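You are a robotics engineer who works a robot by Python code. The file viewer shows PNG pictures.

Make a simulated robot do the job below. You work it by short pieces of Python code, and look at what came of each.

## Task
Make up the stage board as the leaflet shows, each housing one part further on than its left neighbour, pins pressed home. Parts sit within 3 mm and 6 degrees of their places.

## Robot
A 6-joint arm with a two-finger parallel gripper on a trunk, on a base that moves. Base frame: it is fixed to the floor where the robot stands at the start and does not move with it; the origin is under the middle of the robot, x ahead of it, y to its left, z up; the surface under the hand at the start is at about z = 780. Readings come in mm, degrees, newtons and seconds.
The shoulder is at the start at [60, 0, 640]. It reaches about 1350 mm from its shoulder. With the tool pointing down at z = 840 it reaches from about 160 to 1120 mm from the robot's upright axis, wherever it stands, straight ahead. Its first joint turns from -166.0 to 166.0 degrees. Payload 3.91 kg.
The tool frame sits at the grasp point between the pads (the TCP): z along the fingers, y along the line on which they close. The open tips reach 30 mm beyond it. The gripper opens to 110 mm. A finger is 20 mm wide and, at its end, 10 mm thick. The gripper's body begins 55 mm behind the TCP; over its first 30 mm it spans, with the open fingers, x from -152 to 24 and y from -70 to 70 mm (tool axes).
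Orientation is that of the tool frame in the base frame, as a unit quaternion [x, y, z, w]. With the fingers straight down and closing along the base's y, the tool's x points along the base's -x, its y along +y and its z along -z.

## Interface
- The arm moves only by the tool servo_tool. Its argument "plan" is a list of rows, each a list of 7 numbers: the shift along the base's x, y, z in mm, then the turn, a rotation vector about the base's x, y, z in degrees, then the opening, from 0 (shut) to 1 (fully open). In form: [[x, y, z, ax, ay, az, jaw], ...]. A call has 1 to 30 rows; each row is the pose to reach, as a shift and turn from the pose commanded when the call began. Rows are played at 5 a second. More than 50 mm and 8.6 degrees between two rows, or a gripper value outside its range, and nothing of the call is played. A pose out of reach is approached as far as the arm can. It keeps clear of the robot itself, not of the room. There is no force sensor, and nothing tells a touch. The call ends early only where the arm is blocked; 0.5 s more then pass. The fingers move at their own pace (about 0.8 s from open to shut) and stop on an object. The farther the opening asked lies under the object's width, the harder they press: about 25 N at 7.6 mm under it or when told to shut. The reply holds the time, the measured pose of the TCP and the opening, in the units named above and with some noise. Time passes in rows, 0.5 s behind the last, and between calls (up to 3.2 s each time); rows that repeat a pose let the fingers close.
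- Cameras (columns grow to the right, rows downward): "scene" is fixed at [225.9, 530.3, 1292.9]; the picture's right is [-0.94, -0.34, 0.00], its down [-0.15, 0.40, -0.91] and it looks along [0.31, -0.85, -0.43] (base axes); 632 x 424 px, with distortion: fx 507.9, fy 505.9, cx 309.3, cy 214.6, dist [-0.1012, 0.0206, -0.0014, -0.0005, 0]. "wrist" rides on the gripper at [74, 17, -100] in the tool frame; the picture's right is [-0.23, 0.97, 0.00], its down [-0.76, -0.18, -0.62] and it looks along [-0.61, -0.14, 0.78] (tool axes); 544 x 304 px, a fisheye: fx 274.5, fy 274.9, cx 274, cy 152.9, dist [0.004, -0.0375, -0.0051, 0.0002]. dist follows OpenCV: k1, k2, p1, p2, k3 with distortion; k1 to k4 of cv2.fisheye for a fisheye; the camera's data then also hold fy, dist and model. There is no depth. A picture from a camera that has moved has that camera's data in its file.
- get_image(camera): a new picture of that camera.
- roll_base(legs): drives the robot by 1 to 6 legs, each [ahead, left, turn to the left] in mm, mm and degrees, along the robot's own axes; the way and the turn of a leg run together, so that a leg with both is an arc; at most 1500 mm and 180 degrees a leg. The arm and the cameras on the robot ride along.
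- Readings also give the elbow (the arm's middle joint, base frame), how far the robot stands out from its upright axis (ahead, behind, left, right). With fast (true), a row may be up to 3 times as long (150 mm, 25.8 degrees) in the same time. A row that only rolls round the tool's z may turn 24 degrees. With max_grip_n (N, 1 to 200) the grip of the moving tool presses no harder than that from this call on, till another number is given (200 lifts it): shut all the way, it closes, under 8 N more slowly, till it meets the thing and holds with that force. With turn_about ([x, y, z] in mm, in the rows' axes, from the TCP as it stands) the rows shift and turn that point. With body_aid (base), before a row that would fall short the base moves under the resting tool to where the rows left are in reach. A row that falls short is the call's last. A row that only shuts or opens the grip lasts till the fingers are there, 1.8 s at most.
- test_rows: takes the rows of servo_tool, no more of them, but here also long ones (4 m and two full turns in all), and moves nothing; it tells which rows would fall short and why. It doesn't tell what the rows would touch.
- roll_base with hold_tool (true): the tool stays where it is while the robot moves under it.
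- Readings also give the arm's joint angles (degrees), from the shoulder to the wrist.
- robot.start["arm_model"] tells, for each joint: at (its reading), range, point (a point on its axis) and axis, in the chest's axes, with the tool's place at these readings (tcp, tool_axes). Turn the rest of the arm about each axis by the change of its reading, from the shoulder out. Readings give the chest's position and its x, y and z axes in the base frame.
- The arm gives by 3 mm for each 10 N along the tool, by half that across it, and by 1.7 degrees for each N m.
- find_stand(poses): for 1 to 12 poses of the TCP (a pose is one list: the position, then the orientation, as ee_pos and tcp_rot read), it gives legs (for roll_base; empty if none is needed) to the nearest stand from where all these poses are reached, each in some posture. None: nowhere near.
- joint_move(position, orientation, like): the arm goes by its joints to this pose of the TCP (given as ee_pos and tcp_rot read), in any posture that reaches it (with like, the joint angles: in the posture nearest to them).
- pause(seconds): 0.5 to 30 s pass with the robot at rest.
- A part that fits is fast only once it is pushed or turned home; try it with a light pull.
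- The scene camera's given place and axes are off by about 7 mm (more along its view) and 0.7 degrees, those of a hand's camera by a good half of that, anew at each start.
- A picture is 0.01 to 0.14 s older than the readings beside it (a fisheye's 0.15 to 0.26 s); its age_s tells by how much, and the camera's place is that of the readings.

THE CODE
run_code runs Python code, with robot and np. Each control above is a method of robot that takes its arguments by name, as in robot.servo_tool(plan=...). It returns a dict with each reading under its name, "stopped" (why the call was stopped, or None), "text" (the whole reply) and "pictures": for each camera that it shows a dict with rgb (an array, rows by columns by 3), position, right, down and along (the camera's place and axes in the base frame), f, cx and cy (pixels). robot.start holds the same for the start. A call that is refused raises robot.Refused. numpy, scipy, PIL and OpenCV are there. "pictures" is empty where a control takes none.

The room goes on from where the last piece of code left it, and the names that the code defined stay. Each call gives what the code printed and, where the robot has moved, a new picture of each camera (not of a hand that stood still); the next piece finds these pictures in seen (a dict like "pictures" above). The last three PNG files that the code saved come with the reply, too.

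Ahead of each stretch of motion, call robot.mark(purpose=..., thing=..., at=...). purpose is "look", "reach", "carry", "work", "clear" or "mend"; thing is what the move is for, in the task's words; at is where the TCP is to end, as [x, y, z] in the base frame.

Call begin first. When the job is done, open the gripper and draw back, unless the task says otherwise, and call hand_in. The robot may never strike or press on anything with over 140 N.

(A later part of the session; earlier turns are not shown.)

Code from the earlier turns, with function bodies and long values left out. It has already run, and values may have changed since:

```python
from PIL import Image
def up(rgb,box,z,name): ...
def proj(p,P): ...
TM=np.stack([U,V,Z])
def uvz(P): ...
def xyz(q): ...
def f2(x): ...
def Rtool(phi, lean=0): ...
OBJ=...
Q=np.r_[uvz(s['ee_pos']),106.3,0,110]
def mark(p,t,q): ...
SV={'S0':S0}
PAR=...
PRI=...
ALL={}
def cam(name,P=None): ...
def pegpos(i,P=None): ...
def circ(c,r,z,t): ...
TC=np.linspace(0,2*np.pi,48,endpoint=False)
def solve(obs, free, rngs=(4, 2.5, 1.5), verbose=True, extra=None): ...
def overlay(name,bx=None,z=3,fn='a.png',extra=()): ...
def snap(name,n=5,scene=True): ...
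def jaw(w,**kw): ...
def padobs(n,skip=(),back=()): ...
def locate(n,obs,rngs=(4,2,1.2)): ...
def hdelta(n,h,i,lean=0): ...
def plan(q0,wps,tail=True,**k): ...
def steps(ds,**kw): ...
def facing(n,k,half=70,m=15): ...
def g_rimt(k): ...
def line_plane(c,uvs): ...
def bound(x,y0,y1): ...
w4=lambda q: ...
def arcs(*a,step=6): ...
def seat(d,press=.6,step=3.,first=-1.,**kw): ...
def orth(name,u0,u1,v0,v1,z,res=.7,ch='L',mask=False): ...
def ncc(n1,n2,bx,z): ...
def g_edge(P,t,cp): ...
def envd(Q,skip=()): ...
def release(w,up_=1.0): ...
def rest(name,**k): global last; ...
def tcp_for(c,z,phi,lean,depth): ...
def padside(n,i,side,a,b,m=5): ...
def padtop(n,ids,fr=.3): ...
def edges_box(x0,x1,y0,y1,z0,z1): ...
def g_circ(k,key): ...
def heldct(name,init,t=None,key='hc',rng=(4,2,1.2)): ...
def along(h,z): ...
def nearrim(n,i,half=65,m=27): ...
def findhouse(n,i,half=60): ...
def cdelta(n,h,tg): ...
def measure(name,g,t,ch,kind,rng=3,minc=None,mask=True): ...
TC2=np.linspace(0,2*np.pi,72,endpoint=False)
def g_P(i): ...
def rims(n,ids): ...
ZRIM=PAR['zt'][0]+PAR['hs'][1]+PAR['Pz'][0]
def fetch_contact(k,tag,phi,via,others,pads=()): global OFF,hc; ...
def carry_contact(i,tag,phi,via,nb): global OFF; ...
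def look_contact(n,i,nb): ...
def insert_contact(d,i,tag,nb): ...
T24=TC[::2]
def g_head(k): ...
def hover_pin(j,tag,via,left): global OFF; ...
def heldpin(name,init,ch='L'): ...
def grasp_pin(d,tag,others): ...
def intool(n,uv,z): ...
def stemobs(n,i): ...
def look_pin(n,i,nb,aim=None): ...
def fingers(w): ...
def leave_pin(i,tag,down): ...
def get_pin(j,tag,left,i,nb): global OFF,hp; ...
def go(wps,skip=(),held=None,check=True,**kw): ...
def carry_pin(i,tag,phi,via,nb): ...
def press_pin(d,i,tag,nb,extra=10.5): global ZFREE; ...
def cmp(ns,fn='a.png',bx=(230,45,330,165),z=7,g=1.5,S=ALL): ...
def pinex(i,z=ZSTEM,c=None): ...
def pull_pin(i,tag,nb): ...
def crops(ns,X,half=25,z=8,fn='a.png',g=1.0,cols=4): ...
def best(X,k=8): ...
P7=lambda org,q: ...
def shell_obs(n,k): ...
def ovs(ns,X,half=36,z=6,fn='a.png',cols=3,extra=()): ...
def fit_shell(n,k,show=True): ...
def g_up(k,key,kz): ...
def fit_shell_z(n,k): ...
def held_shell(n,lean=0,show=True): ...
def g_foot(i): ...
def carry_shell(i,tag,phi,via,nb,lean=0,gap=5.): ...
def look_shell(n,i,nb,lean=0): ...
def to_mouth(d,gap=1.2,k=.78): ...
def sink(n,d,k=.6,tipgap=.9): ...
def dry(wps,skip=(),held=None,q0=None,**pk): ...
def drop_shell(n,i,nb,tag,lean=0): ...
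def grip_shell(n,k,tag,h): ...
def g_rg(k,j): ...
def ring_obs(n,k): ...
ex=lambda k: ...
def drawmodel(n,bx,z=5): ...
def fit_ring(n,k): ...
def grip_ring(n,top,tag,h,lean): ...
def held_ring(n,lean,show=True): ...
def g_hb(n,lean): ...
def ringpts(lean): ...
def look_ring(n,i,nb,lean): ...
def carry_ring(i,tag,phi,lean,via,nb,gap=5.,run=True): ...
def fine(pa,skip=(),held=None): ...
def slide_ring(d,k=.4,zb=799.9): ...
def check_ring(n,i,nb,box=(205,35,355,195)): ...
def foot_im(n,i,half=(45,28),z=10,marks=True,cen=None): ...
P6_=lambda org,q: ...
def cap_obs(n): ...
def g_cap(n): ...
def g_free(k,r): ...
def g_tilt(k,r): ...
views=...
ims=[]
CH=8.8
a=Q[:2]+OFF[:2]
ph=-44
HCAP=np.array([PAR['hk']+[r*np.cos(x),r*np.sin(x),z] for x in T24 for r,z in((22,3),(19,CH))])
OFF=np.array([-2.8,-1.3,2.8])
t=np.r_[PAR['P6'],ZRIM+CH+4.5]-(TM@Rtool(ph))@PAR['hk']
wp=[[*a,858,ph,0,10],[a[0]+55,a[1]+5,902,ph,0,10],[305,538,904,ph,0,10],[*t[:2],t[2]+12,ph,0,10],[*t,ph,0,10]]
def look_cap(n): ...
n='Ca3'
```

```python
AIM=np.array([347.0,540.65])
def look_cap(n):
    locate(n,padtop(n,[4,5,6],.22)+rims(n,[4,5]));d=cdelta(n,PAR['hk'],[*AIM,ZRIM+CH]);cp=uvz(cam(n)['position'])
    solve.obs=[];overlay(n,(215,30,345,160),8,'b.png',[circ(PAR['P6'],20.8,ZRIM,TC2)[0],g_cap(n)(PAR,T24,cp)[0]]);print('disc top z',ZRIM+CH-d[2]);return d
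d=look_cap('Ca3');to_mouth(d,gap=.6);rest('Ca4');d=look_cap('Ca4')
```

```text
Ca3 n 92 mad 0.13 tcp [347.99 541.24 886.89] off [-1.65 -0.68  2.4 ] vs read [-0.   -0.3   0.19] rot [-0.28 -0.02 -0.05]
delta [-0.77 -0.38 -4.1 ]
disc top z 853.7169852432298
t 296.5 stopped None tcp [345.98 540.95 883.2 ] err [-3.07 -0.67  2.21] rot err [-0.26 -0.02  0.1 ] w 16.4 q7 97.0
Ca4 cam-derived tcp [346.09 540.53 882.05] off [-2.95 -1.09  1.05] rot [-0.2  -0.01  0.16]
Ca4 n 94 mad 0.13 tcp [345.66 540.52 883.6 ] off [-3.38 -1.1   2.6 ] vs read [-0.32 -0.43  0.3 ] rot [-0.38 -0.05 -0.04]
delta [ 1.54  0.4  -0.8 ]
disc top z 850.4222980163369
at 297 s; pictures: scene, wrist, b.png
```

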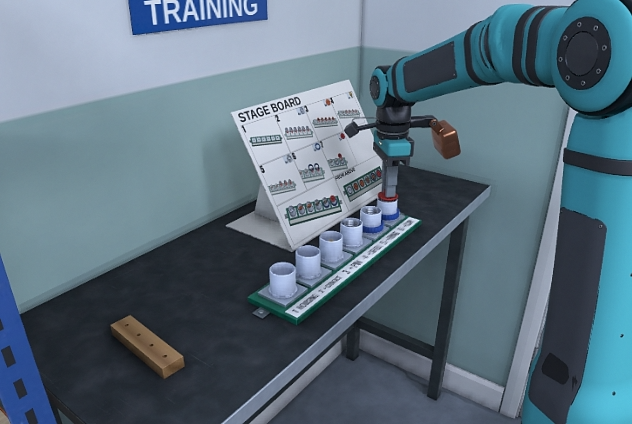

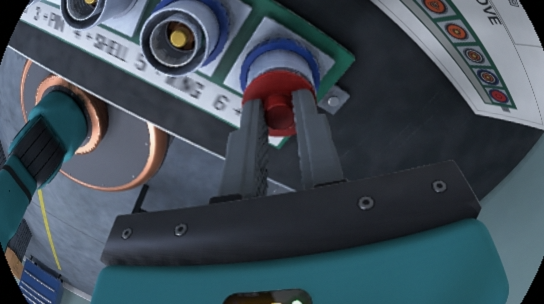

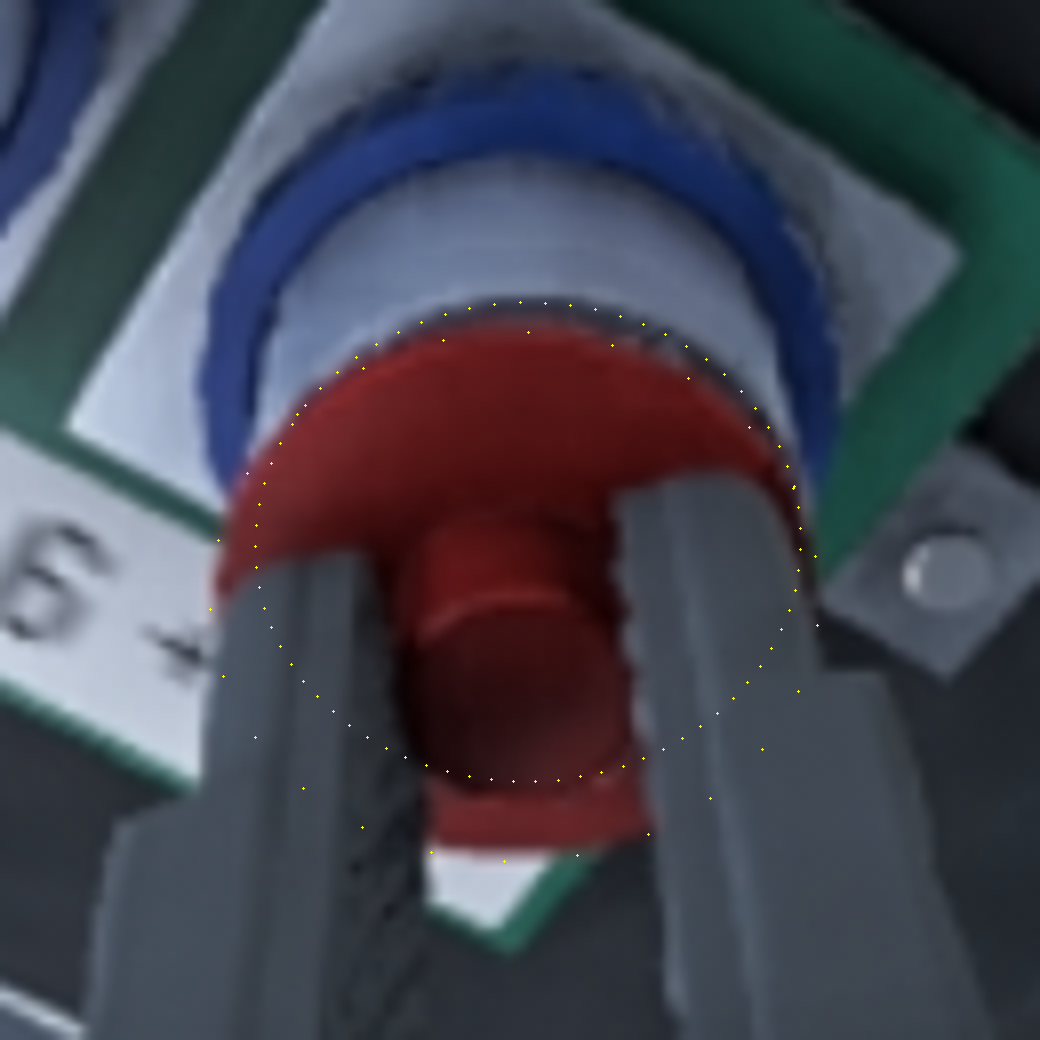

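```python
steps([[.8,.2,-.3],[1.1,.3,-1.1]]);rest('Ca5');d=look_cap('Ca5')
```

```text
t 297.8 stopped None tcp [348.76 539.99 883.3 ] err [-1.38 -1.93  3.41] rot err [-0.26 -0.02  0.1 ] w 16.4 q7 96.9
Ca5 cam-derived tcp [347.5  540.72 883.69] off [-2.65 -1.2   3.79] rot [-0.29  0.06  0.14]
Ca5 n 95 mad 0.13 tcp [347.2  541.15 883.3 ] off [-2.94 -0.77  3.41] vs read [-1.45  0.78  0.3 ] rot [-0.3   0.02 -0.03]
delta [ 0.04 -0.28 -0.51]
disc top z 850.1291926568858
at 298 s; pictures: scene, wrist, b.png
```

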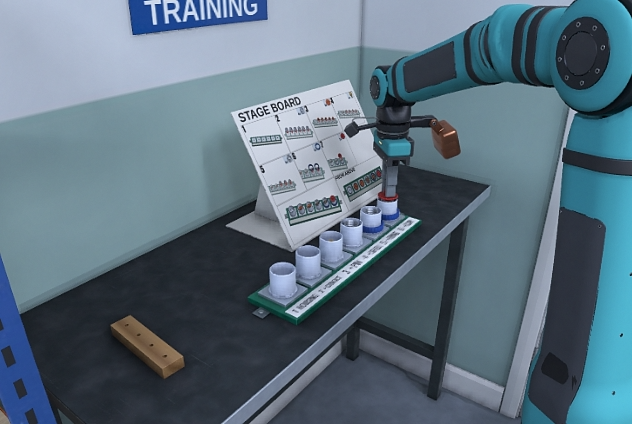

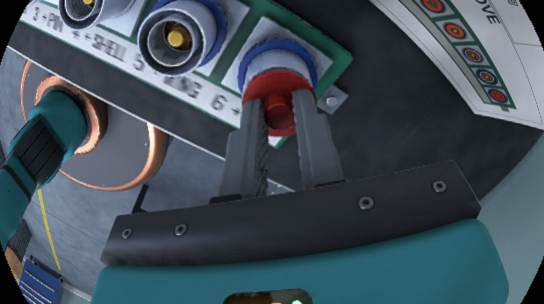

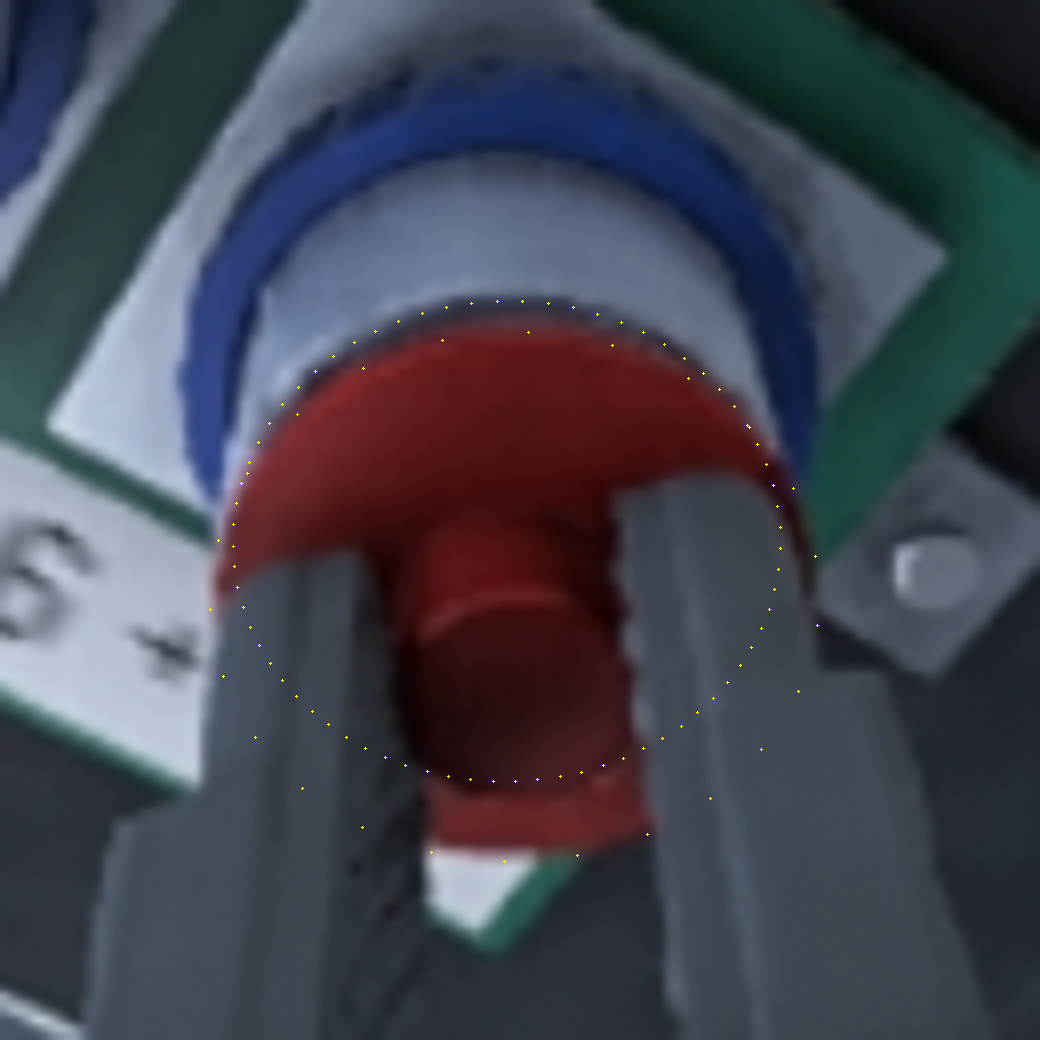

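```python
steps([[0,-.15,x] for x in[-.8,-2.2,-4,-5.8,-7.1,-7.7]]);rest('Ca6');d=look_cap('Ca6')
Image.fromarray(SV['Ca6']['rgb']).crop((360,175,420,235)).resize((900,900),Image.BICUBIC).save('a.png')
```

```text
t 300.0 stopped None tcp [346.49 540.99 876.2 ] err [-3.66 -0.77  4.01] rot err [-0.2  -0.12  0.1 ] w 16.4 q7 96.9
Ca6 cam-derived tcp [347.45 539.72 876.08] off [-2.69 -2.04  3.89] rot [-0.2  -0.06  0.08]
Ca6 n 94 mad 0.13 tcp [347.23 540.55 877.05] off [-2.92 -1.22  4.85] vs read [ 0.74 -0.44  0.85] rot [-0.28 -0.12 -0.03]
delta [-0.07  0.3   5.74]
disc top z 843.8737914073553
at 300 s; pictures: scene, wrist, b.png, a.png
```

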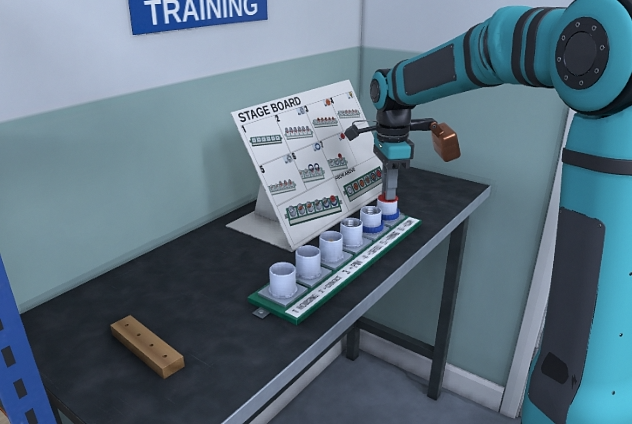

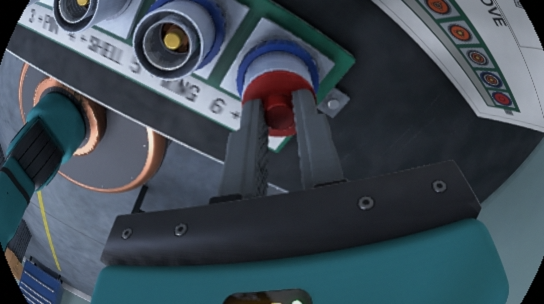

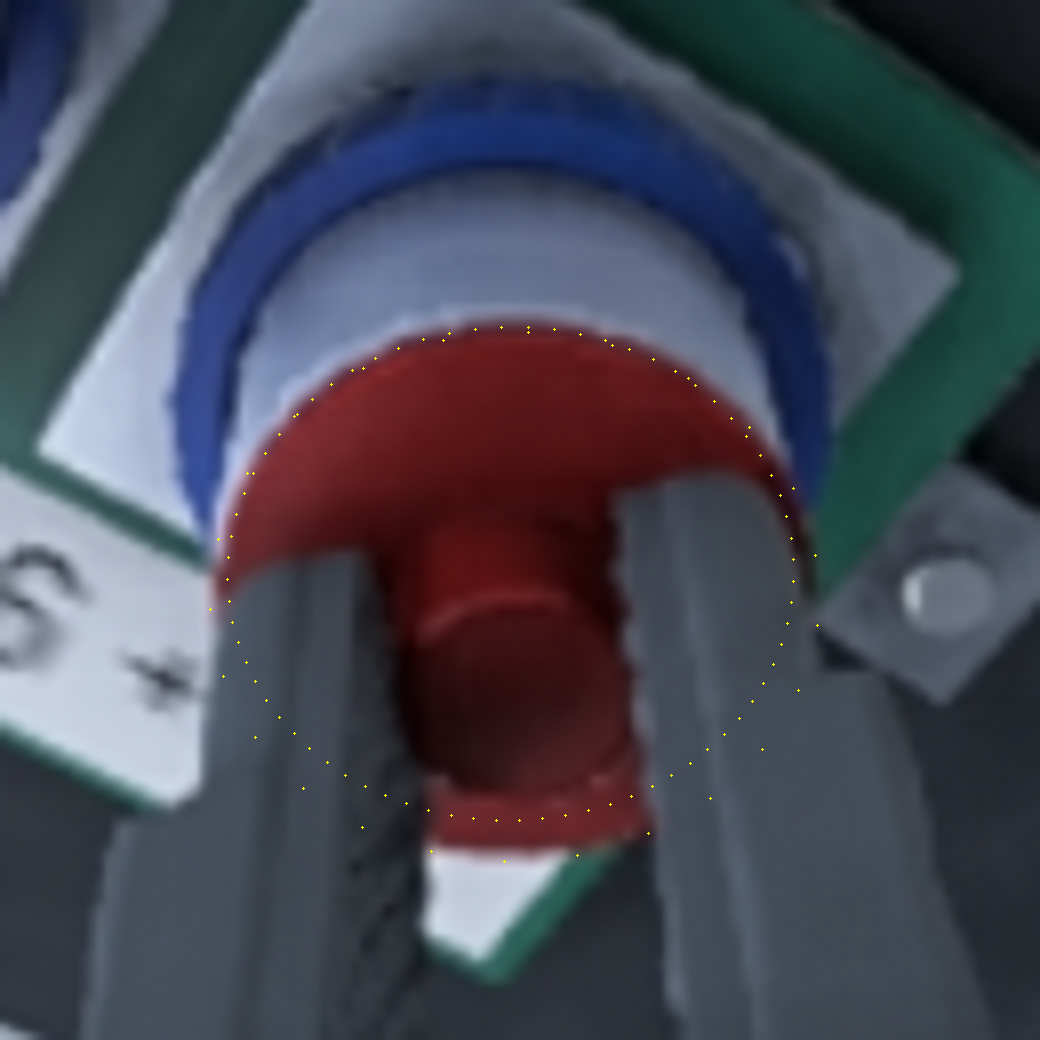

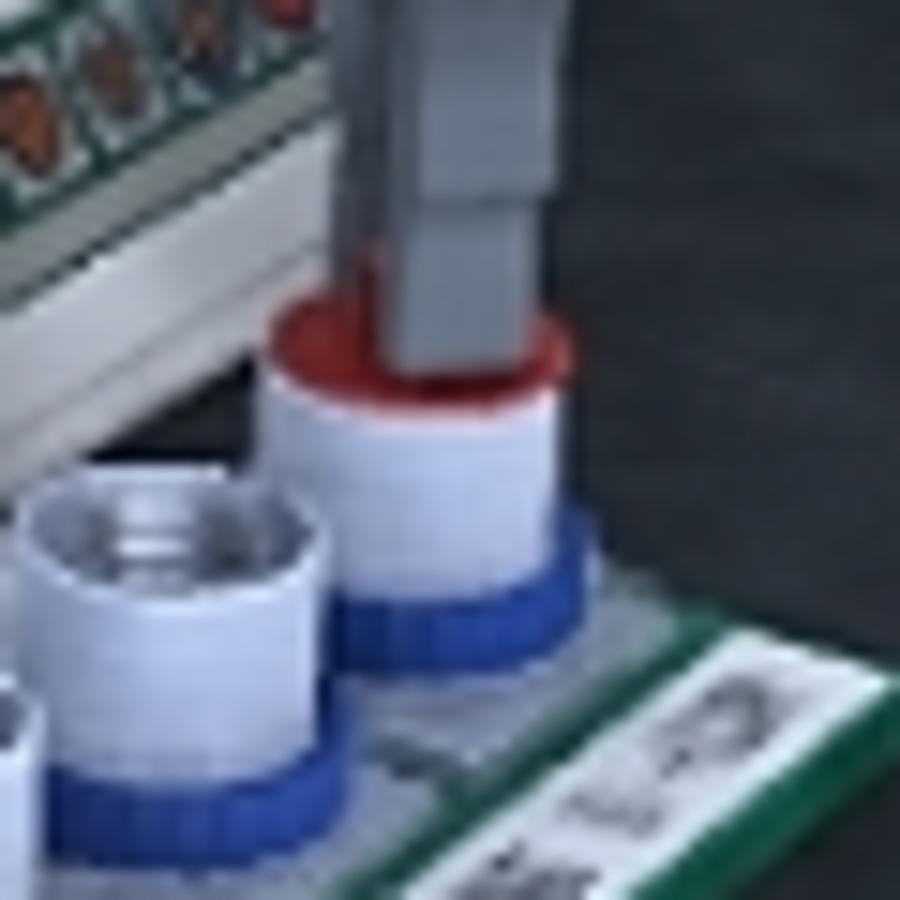

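```python
OBJ['capon']=(*AIM,22.5,844)
a=Q[:2]+OFF[:2];end=[305,505,985];mark('clear','cap',end)
jaw(34);snap('Ca7')
go([[*a,905,-44,0,50],[a[0]-10,a[1]-8,935,-44,0,80],[*end,-44,0,110]],skip=['capon'],acc=10,vend=10,tail=False,blend=22,check=4);rest('End')
Image.fromarray(SV['End']['rgb']).crop((240,180,430,330)).resize((1520,1200),Image.BICUBIC).save('a.png')
Image.fromarray(np.hstack([np.array(Image.fromarray(ALL[n]['rgb']).crop((215,30,345,160)).resize((780,780),Image.BICUBIC)) for n in['Ca6','Ca7']])).save('b.png')
up(ALL['End']['rgb'],(130,0,430,150),5,'c.png')
```

```text
t 301.0 stopped None tcp [348.47 540.63 875.2 ] err [-1.68 -1.13  3.01] rot err [-0.2  -0.12  0.1 ] w 33.7 q7 96.9
Ca7 cam-derived tcp [346.47 540.52 874.38] off [-3.68 -1.24  2.18] rot [-0.23 -0.   -0.01]
7 rows; clear [((11.4, 0), ('fing', 'P6')), ((28.6, 0), ('fing', 'P5')), ((40.4, 0), ('fing', 'ring6'))]
t 302.8 stopped None tcp [306.   504.88 982.3 ] err [-1.8  -1.42  0.1 ] rot err [ 0.04  0.16 -0.04] w 109.8 q7 98.1
End cam-derived tcp [305.09 505.42 983.93] off [-2.71 -0.88  1.73] rot [-0.03  0.16  0.01]
at 303 s; pictures: scene, wrist, a.png, b.png, c.png
```

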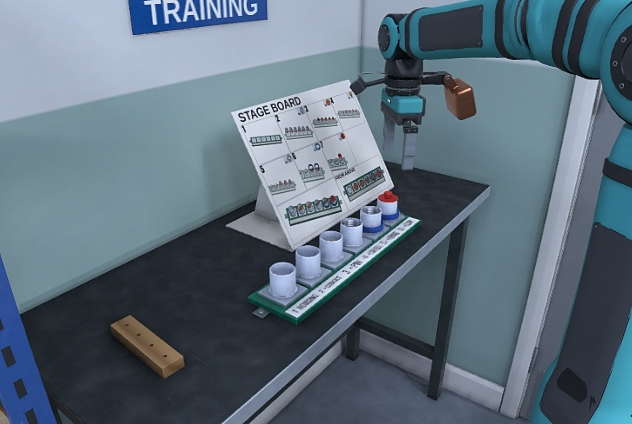

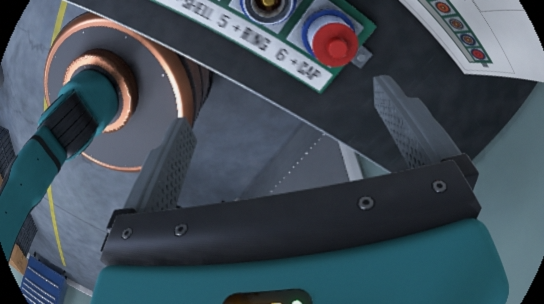

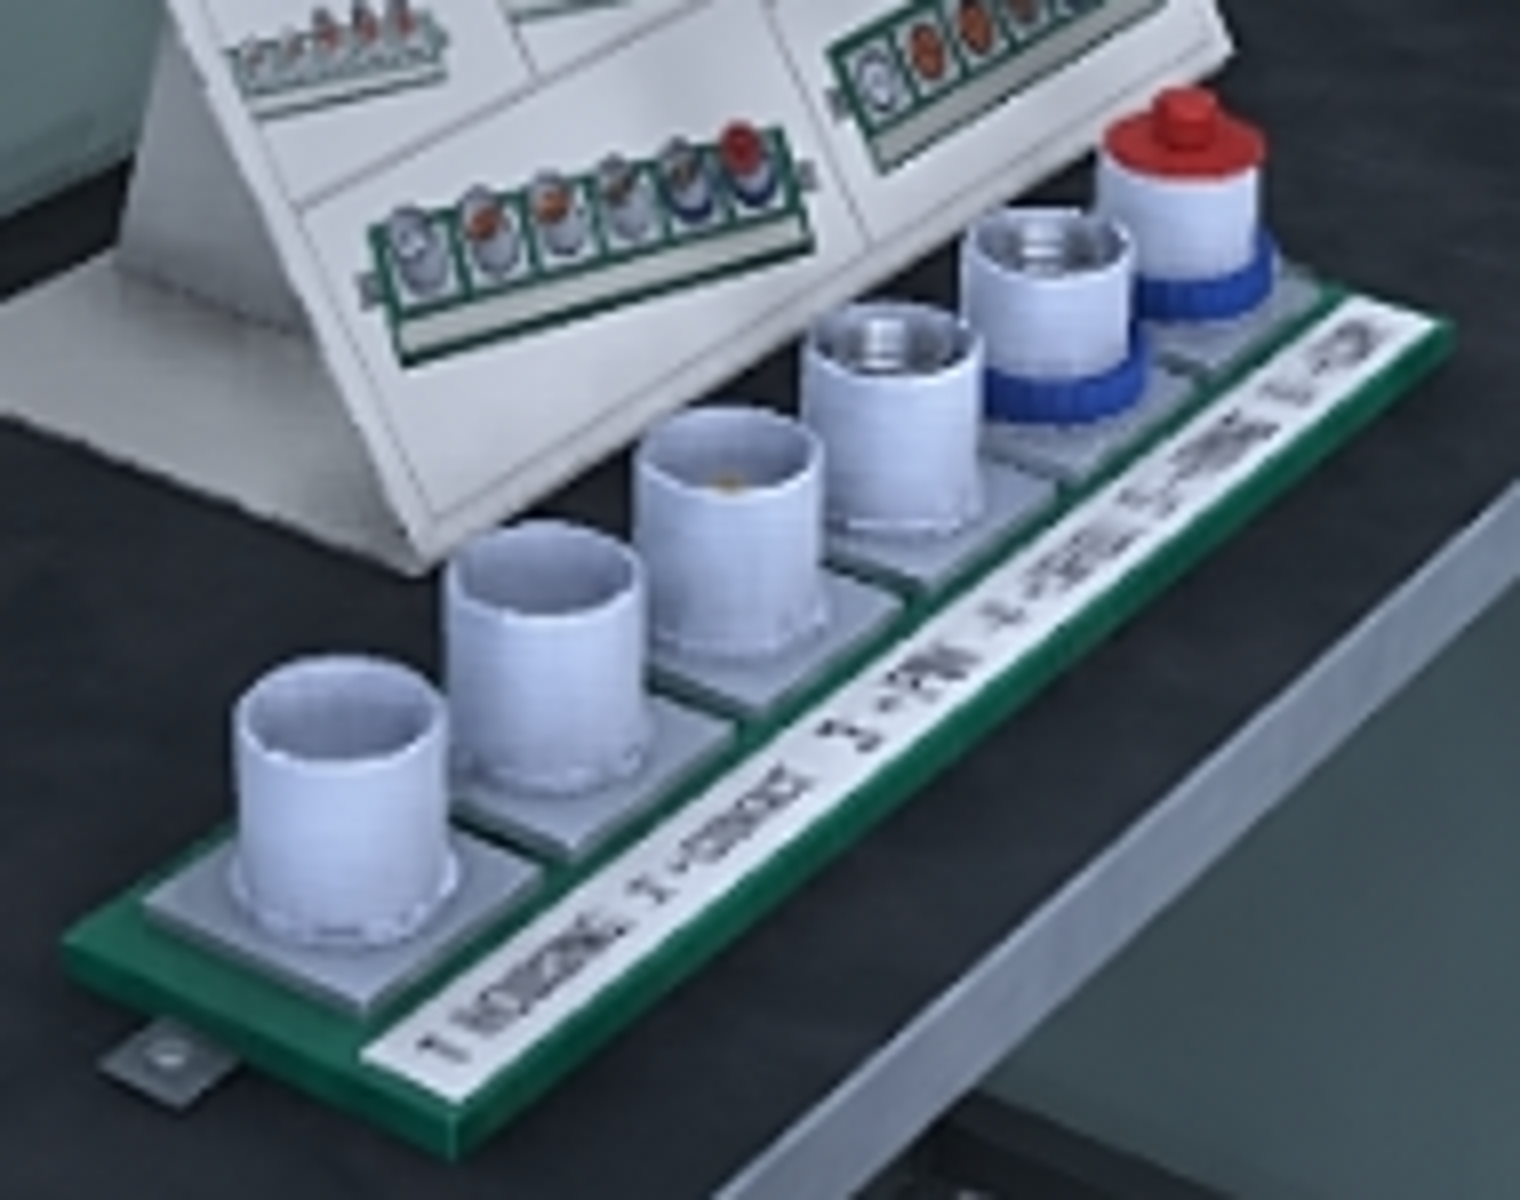

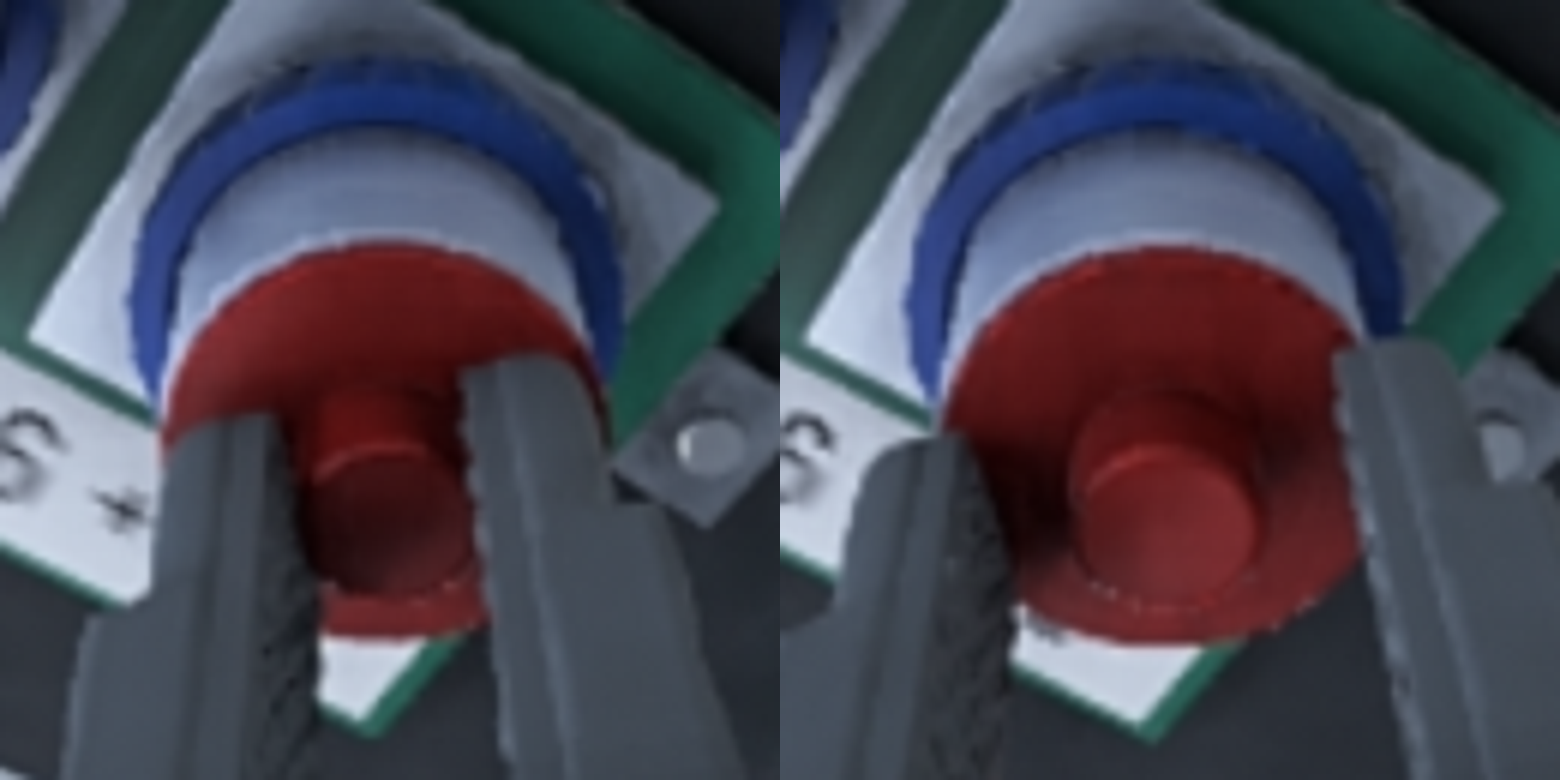

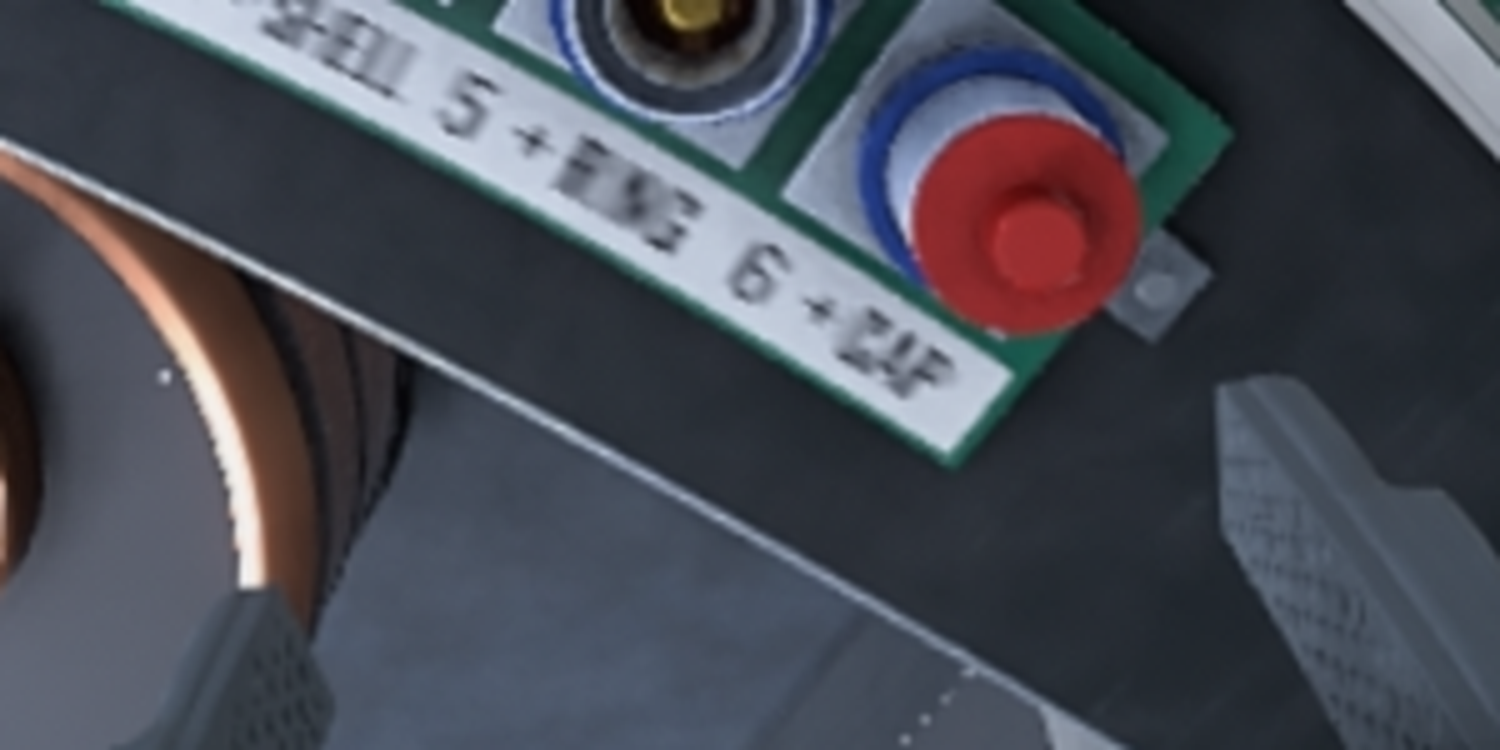

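```python
locate('Ca7',padtop('Ca7',[4,5,6],.22)+rims('Ca7',[4,5]))
hv={1:['Qc3','Qc4','Qc6','E4','K5'],2:['Qc3','Qc4','Qc6','Qb3','Qb4','Qa4'],3:['Qc3','Qc6','Qb4','Qb6','Ra3','Ra4'],4:['Qc6','Ra3','Ra4','Ra5','Ra6'],5:['Ra6','Rb3','Rb4','Rb5','Rb6','Ca3','Ca6'],6:['Qc3','Qc6','Rb5','Rb6']}
for i,vs in hv.items():
    PAR['X5']=np.r_[PAR['P%d'%i],ZRIM,0,0];PRI['X5']=(PAR['X5'].copy(),np.array([3,3,4,8,8.]))
    solve([(n,g_tilt('X5',20.81),TC2,'L','ridge2',None) for n in vs],['X5'],rngs=(3,2,1.3),verbose=False);print('housing',i,'off peg',PAR['X5'][:2]-pegpos(i),'z,tilt',PAR['X5'][2:],len(np.concatenate(solve.out)))
n='End';locate(n,[padside(n,6,s,.1,.9,6) for s in range(4)]+[padside(n,5,s,.1,.9,6) for s in range(4)]+rims(n,[5]))
PAR['X5']=np.r_[AIM,843.8,0,0];PRI['X5']=(PAR['X5'].copy(),np.array([3,3,4,8,8.]))
solve([('End',g_tilt('X5',22.),TC,'RG','out',None,False),('Ca7',g_tilt('X5',22.),np.r_[facing('Ca7','P6',60,20),facing('Ca7','P6',25,10)+np.pi],'RG','out',None,False)],['X5'],rngs=(3,2,1.3),verbose=False);print('cap off peg',PAR['X5'][:2]-pegpos(6),'z,tilt',PAR['X5'][2:])
for i,vs in{5:['Rb3','Rb4','Rb5','Rb6','Ca3','Ca6','Ra6'],6:['Rb6','Ca3','Ca4','Ca6','End']}.items():
    PAR['X5']=np.r_[PAR['P%d'%i],812,0,0];PRI['X5']=(PAR['X5'].copy(),np.array([1,1,4,3,3.]))
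    solve([(n,g_tilt('X5',22.9),facing(n,'P%d'%i,80,30),'B','in',None,False) for n in vs],['X5'],rngs=(3,2,1.3),verbose=False);print('ring',i,'off peg',PAR['X5'][:2]-pegpos(i),'top z,tilt',PAR['X5'][2:])
PAR['X3']=np.r_[PAR['T2'],822.5];solve([(n,g_free('X3',7.8),facing(n,'P2',70,12)+np.pi,'R','out',None,False) for n in['Qc3','Qc4','Qc6']],['X3'],rngs=(3,2,1.3),verbose=False);print('contact 2 stem',PAR['X3'][:2]-pegpos(2),PAR['X3'][2])
A=ALL['S0']['rgb'].astype(float);B=SV['End']['rgb'].astype(float)
Image.fromarray(np.hstack([A,B,np.abs(A-B*A.mean()/B.mean())*3]).clip(0,255).astype(np.uint8)).save('a.png')
```

```text
Ca7 n 93 mad 0.12 tcp [347.56 540.44 875.69] off [-2.58 -1.33  3.49] vs read [-0.9  -0.2   0.49] rot [-0.32 -0.07 -0.08]
housing 1 off peg [-0.51 -0.85] z,tilt [840.17  -0.02  -0.01] 288
housing 2 off peg [0.71 0.5 ] z,tilt [840.77   0.04  -0.5 ] 296
housing 3 off peg [0.21 0.31] z,tilt [840.77   0.03  -0.29] 271
housing 4 off peg [-0.78  0.35] z,tilt [840.72  -0.04  -0.15] 267
housing 5 off peg [-0.07 -0.91] z,tilt [840.81  -0.01  -0.09] 392
housing 6 off peg [ 1.55 -0.29] z,tilt [839.96   0.02  -1.23] 211
End n 63 mad 0.20 tcp [305.52 505.56 983.14] off [-2.28 -0.74  0.94] vs read [-0.23  1.27  0.44] rot [0.12 0.07 0.01]
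cap off peg [ 1.58 -0.08] z,tilt [842.29   0.58  -1.54]
ring 5 off peg [ 0.2  -0.57] top z,tilt [811.33   1.56   4.57]
ring 6 off peg [-0.01  1.13] top z,tilt [812.2   -3.7    3.03]
contact 2 stem [-0.25  0.67] 820.9149853117132
at 303 s; pictures: a.png
```

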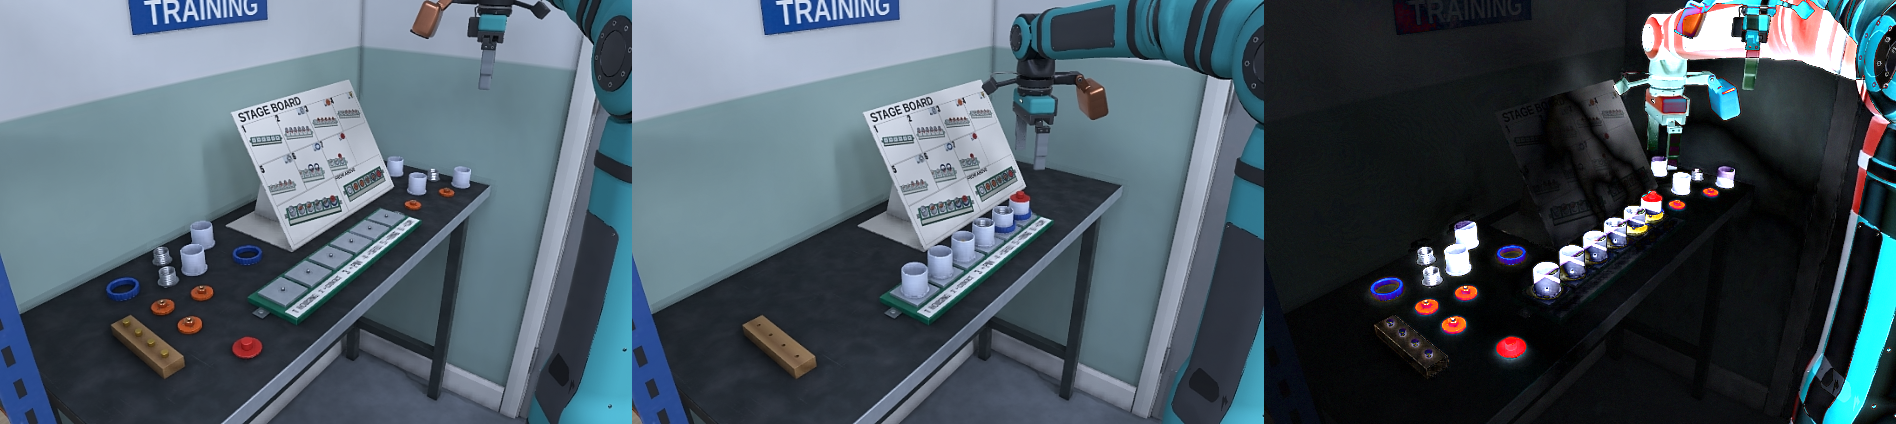

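```python
solve.obs=[]
R5=pegpos(5)+[.1,-.8];R6=pegpos(6)+[.7,.3]
ex=[circ(c_,r_,z_,T24)[0] for c_ in(R5,R6) for r_,z_ in((28.2,812.2),(28.3,801.))]
Image.fromarray(np.vstack([overlay('Ca7',(130,0,330,100),7,None,ex),overlay('End',(200,0,400,80),7,None,ex)])).save('a.png')
overlay('SEnd',(355,200,410,245),22,'b.png',ex);
for i,c_,vs in((5,R5,['Rb3','Rb4','Rb5','Rb6','Ca3','Ca6','Ca7']),(6,R6,['Ca3','Ca4','Ca6','Ca7','End'])):
    PAR['X5']=np.r_[c_,812.2,0,0];PRI['X5']=(PAR['X5'].copy(),np.array([.7,.7,4,10,10.]));PAR['rr']=np.array([22.5]);PRI['rr']=(np.array([22.5]),np.array([.7]))
    g=lambda P,t,cp:g_tilt('X5',P['rr'][0])(P,t,cp)
    solve([(n,g,facing(n,'P%d'%i,85,40),'B','in',None,False) for n in vs],['X5','rr'],rngs=(3,2,1.3))
```

```text
n 200 mad px 0.311205199706093
  X5 [273.65 539.45 814.32  -1.45  -1.4 ] +- [0.12 0.28 0.82 0.9  1.55]
  rr [23.58] +- [0.11]
n 196 mad px 0.31632485472841204
  X5 [346.33 540.69 814.14   0.29   0.35] +- [0.15 0.2  0.78 1.38 1.72]
  rr [23.66] +- [0.08]
at 303 s; pictures: a.png, b.png
```

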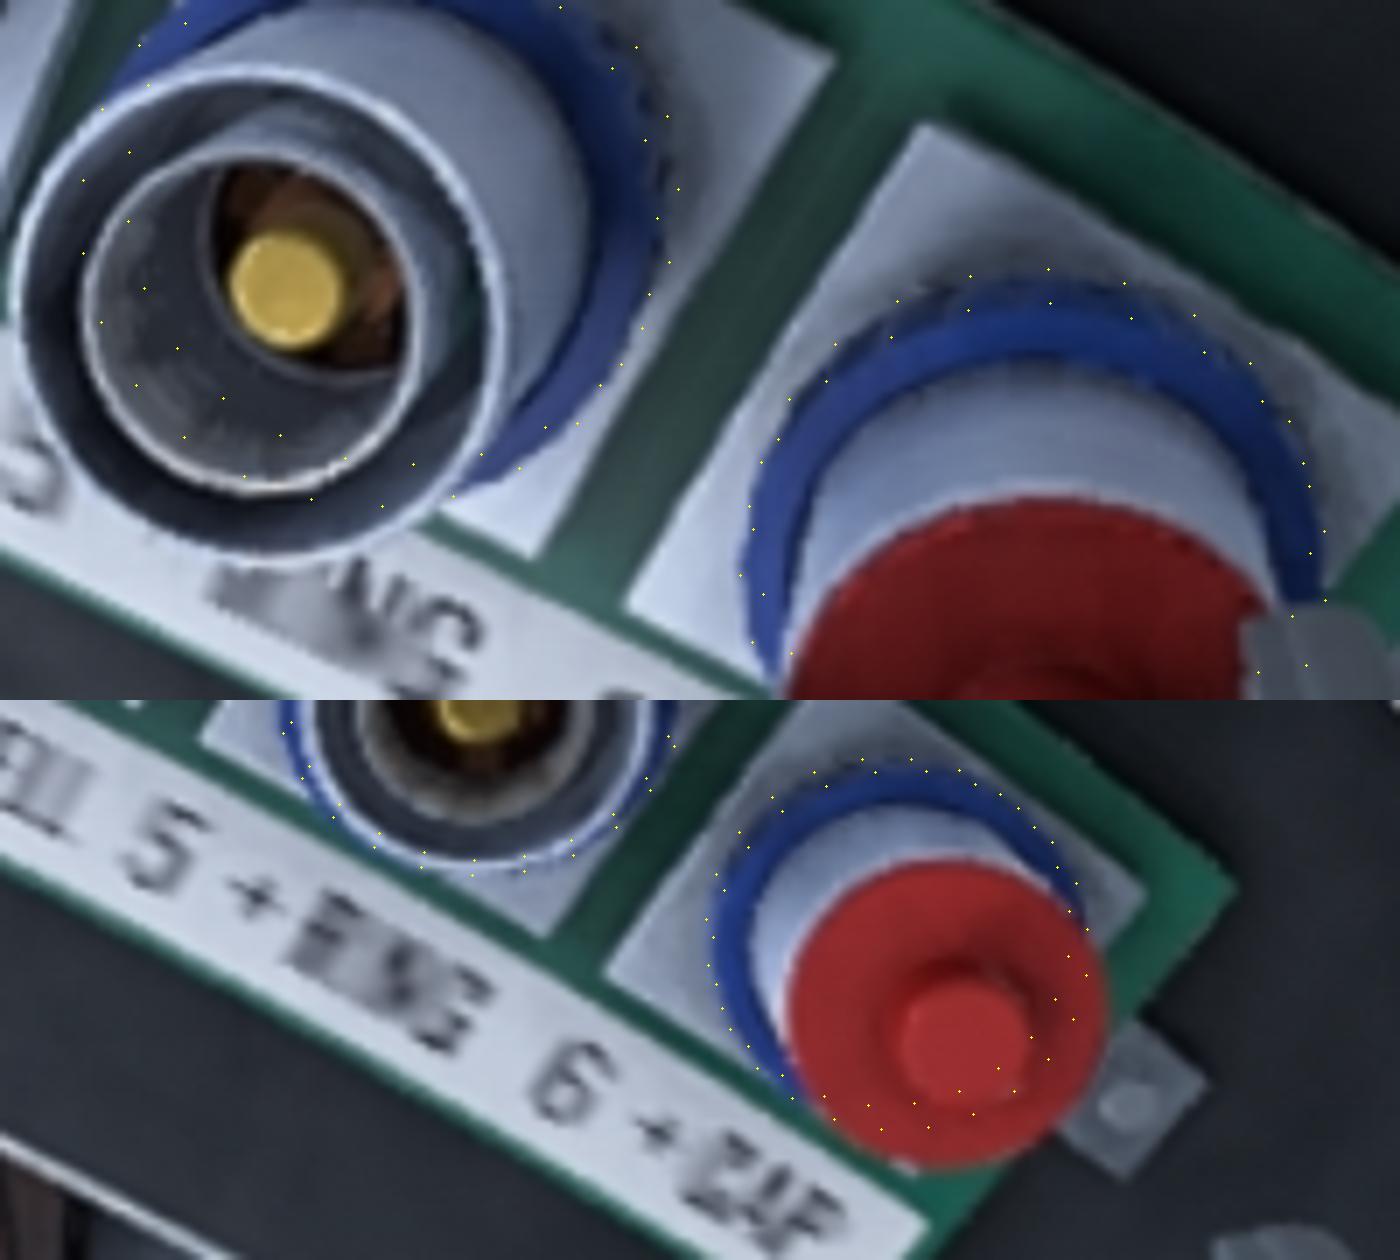

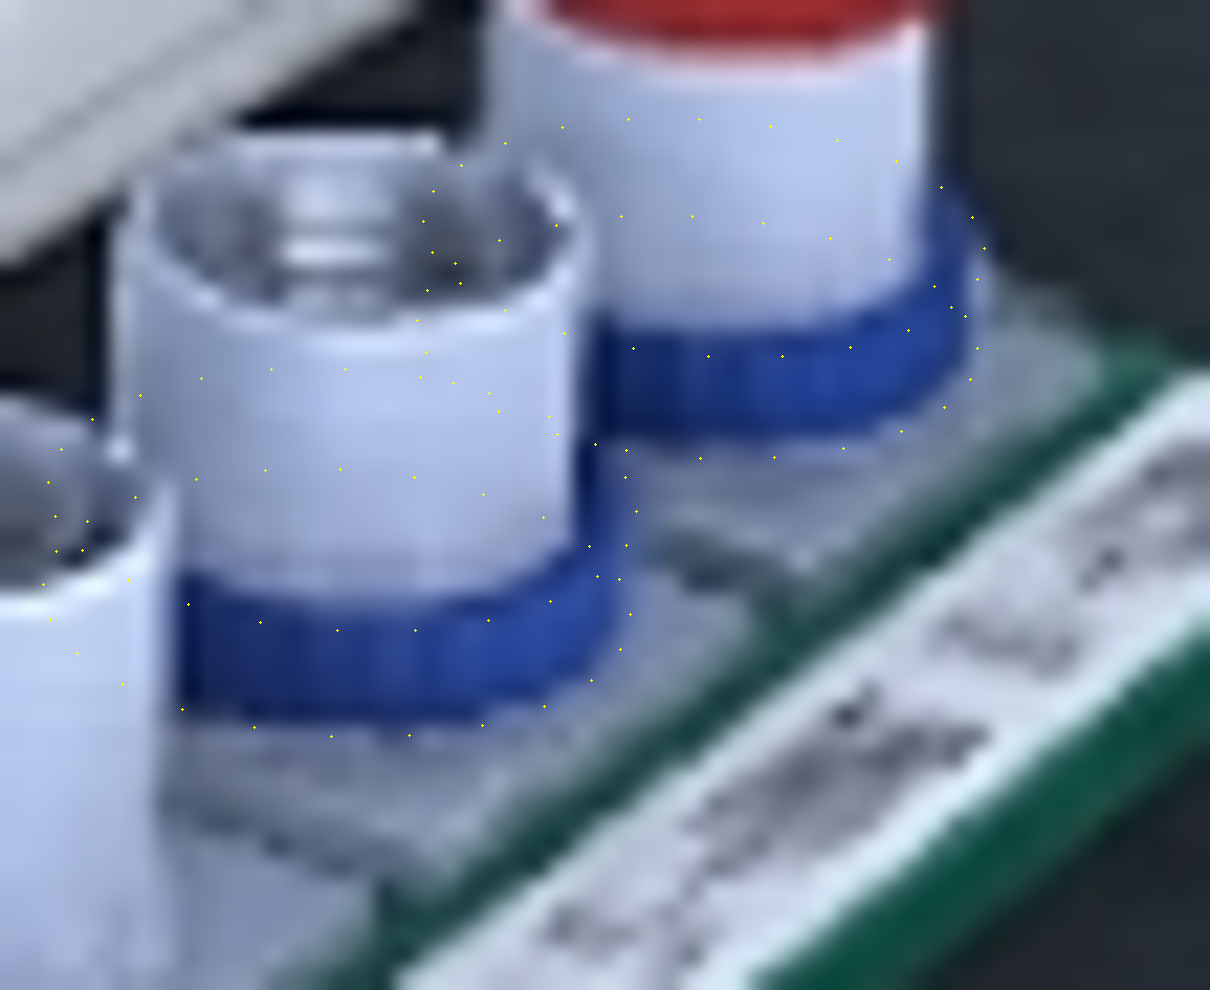

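Request:
hand_in()

```text
Handed in.
```

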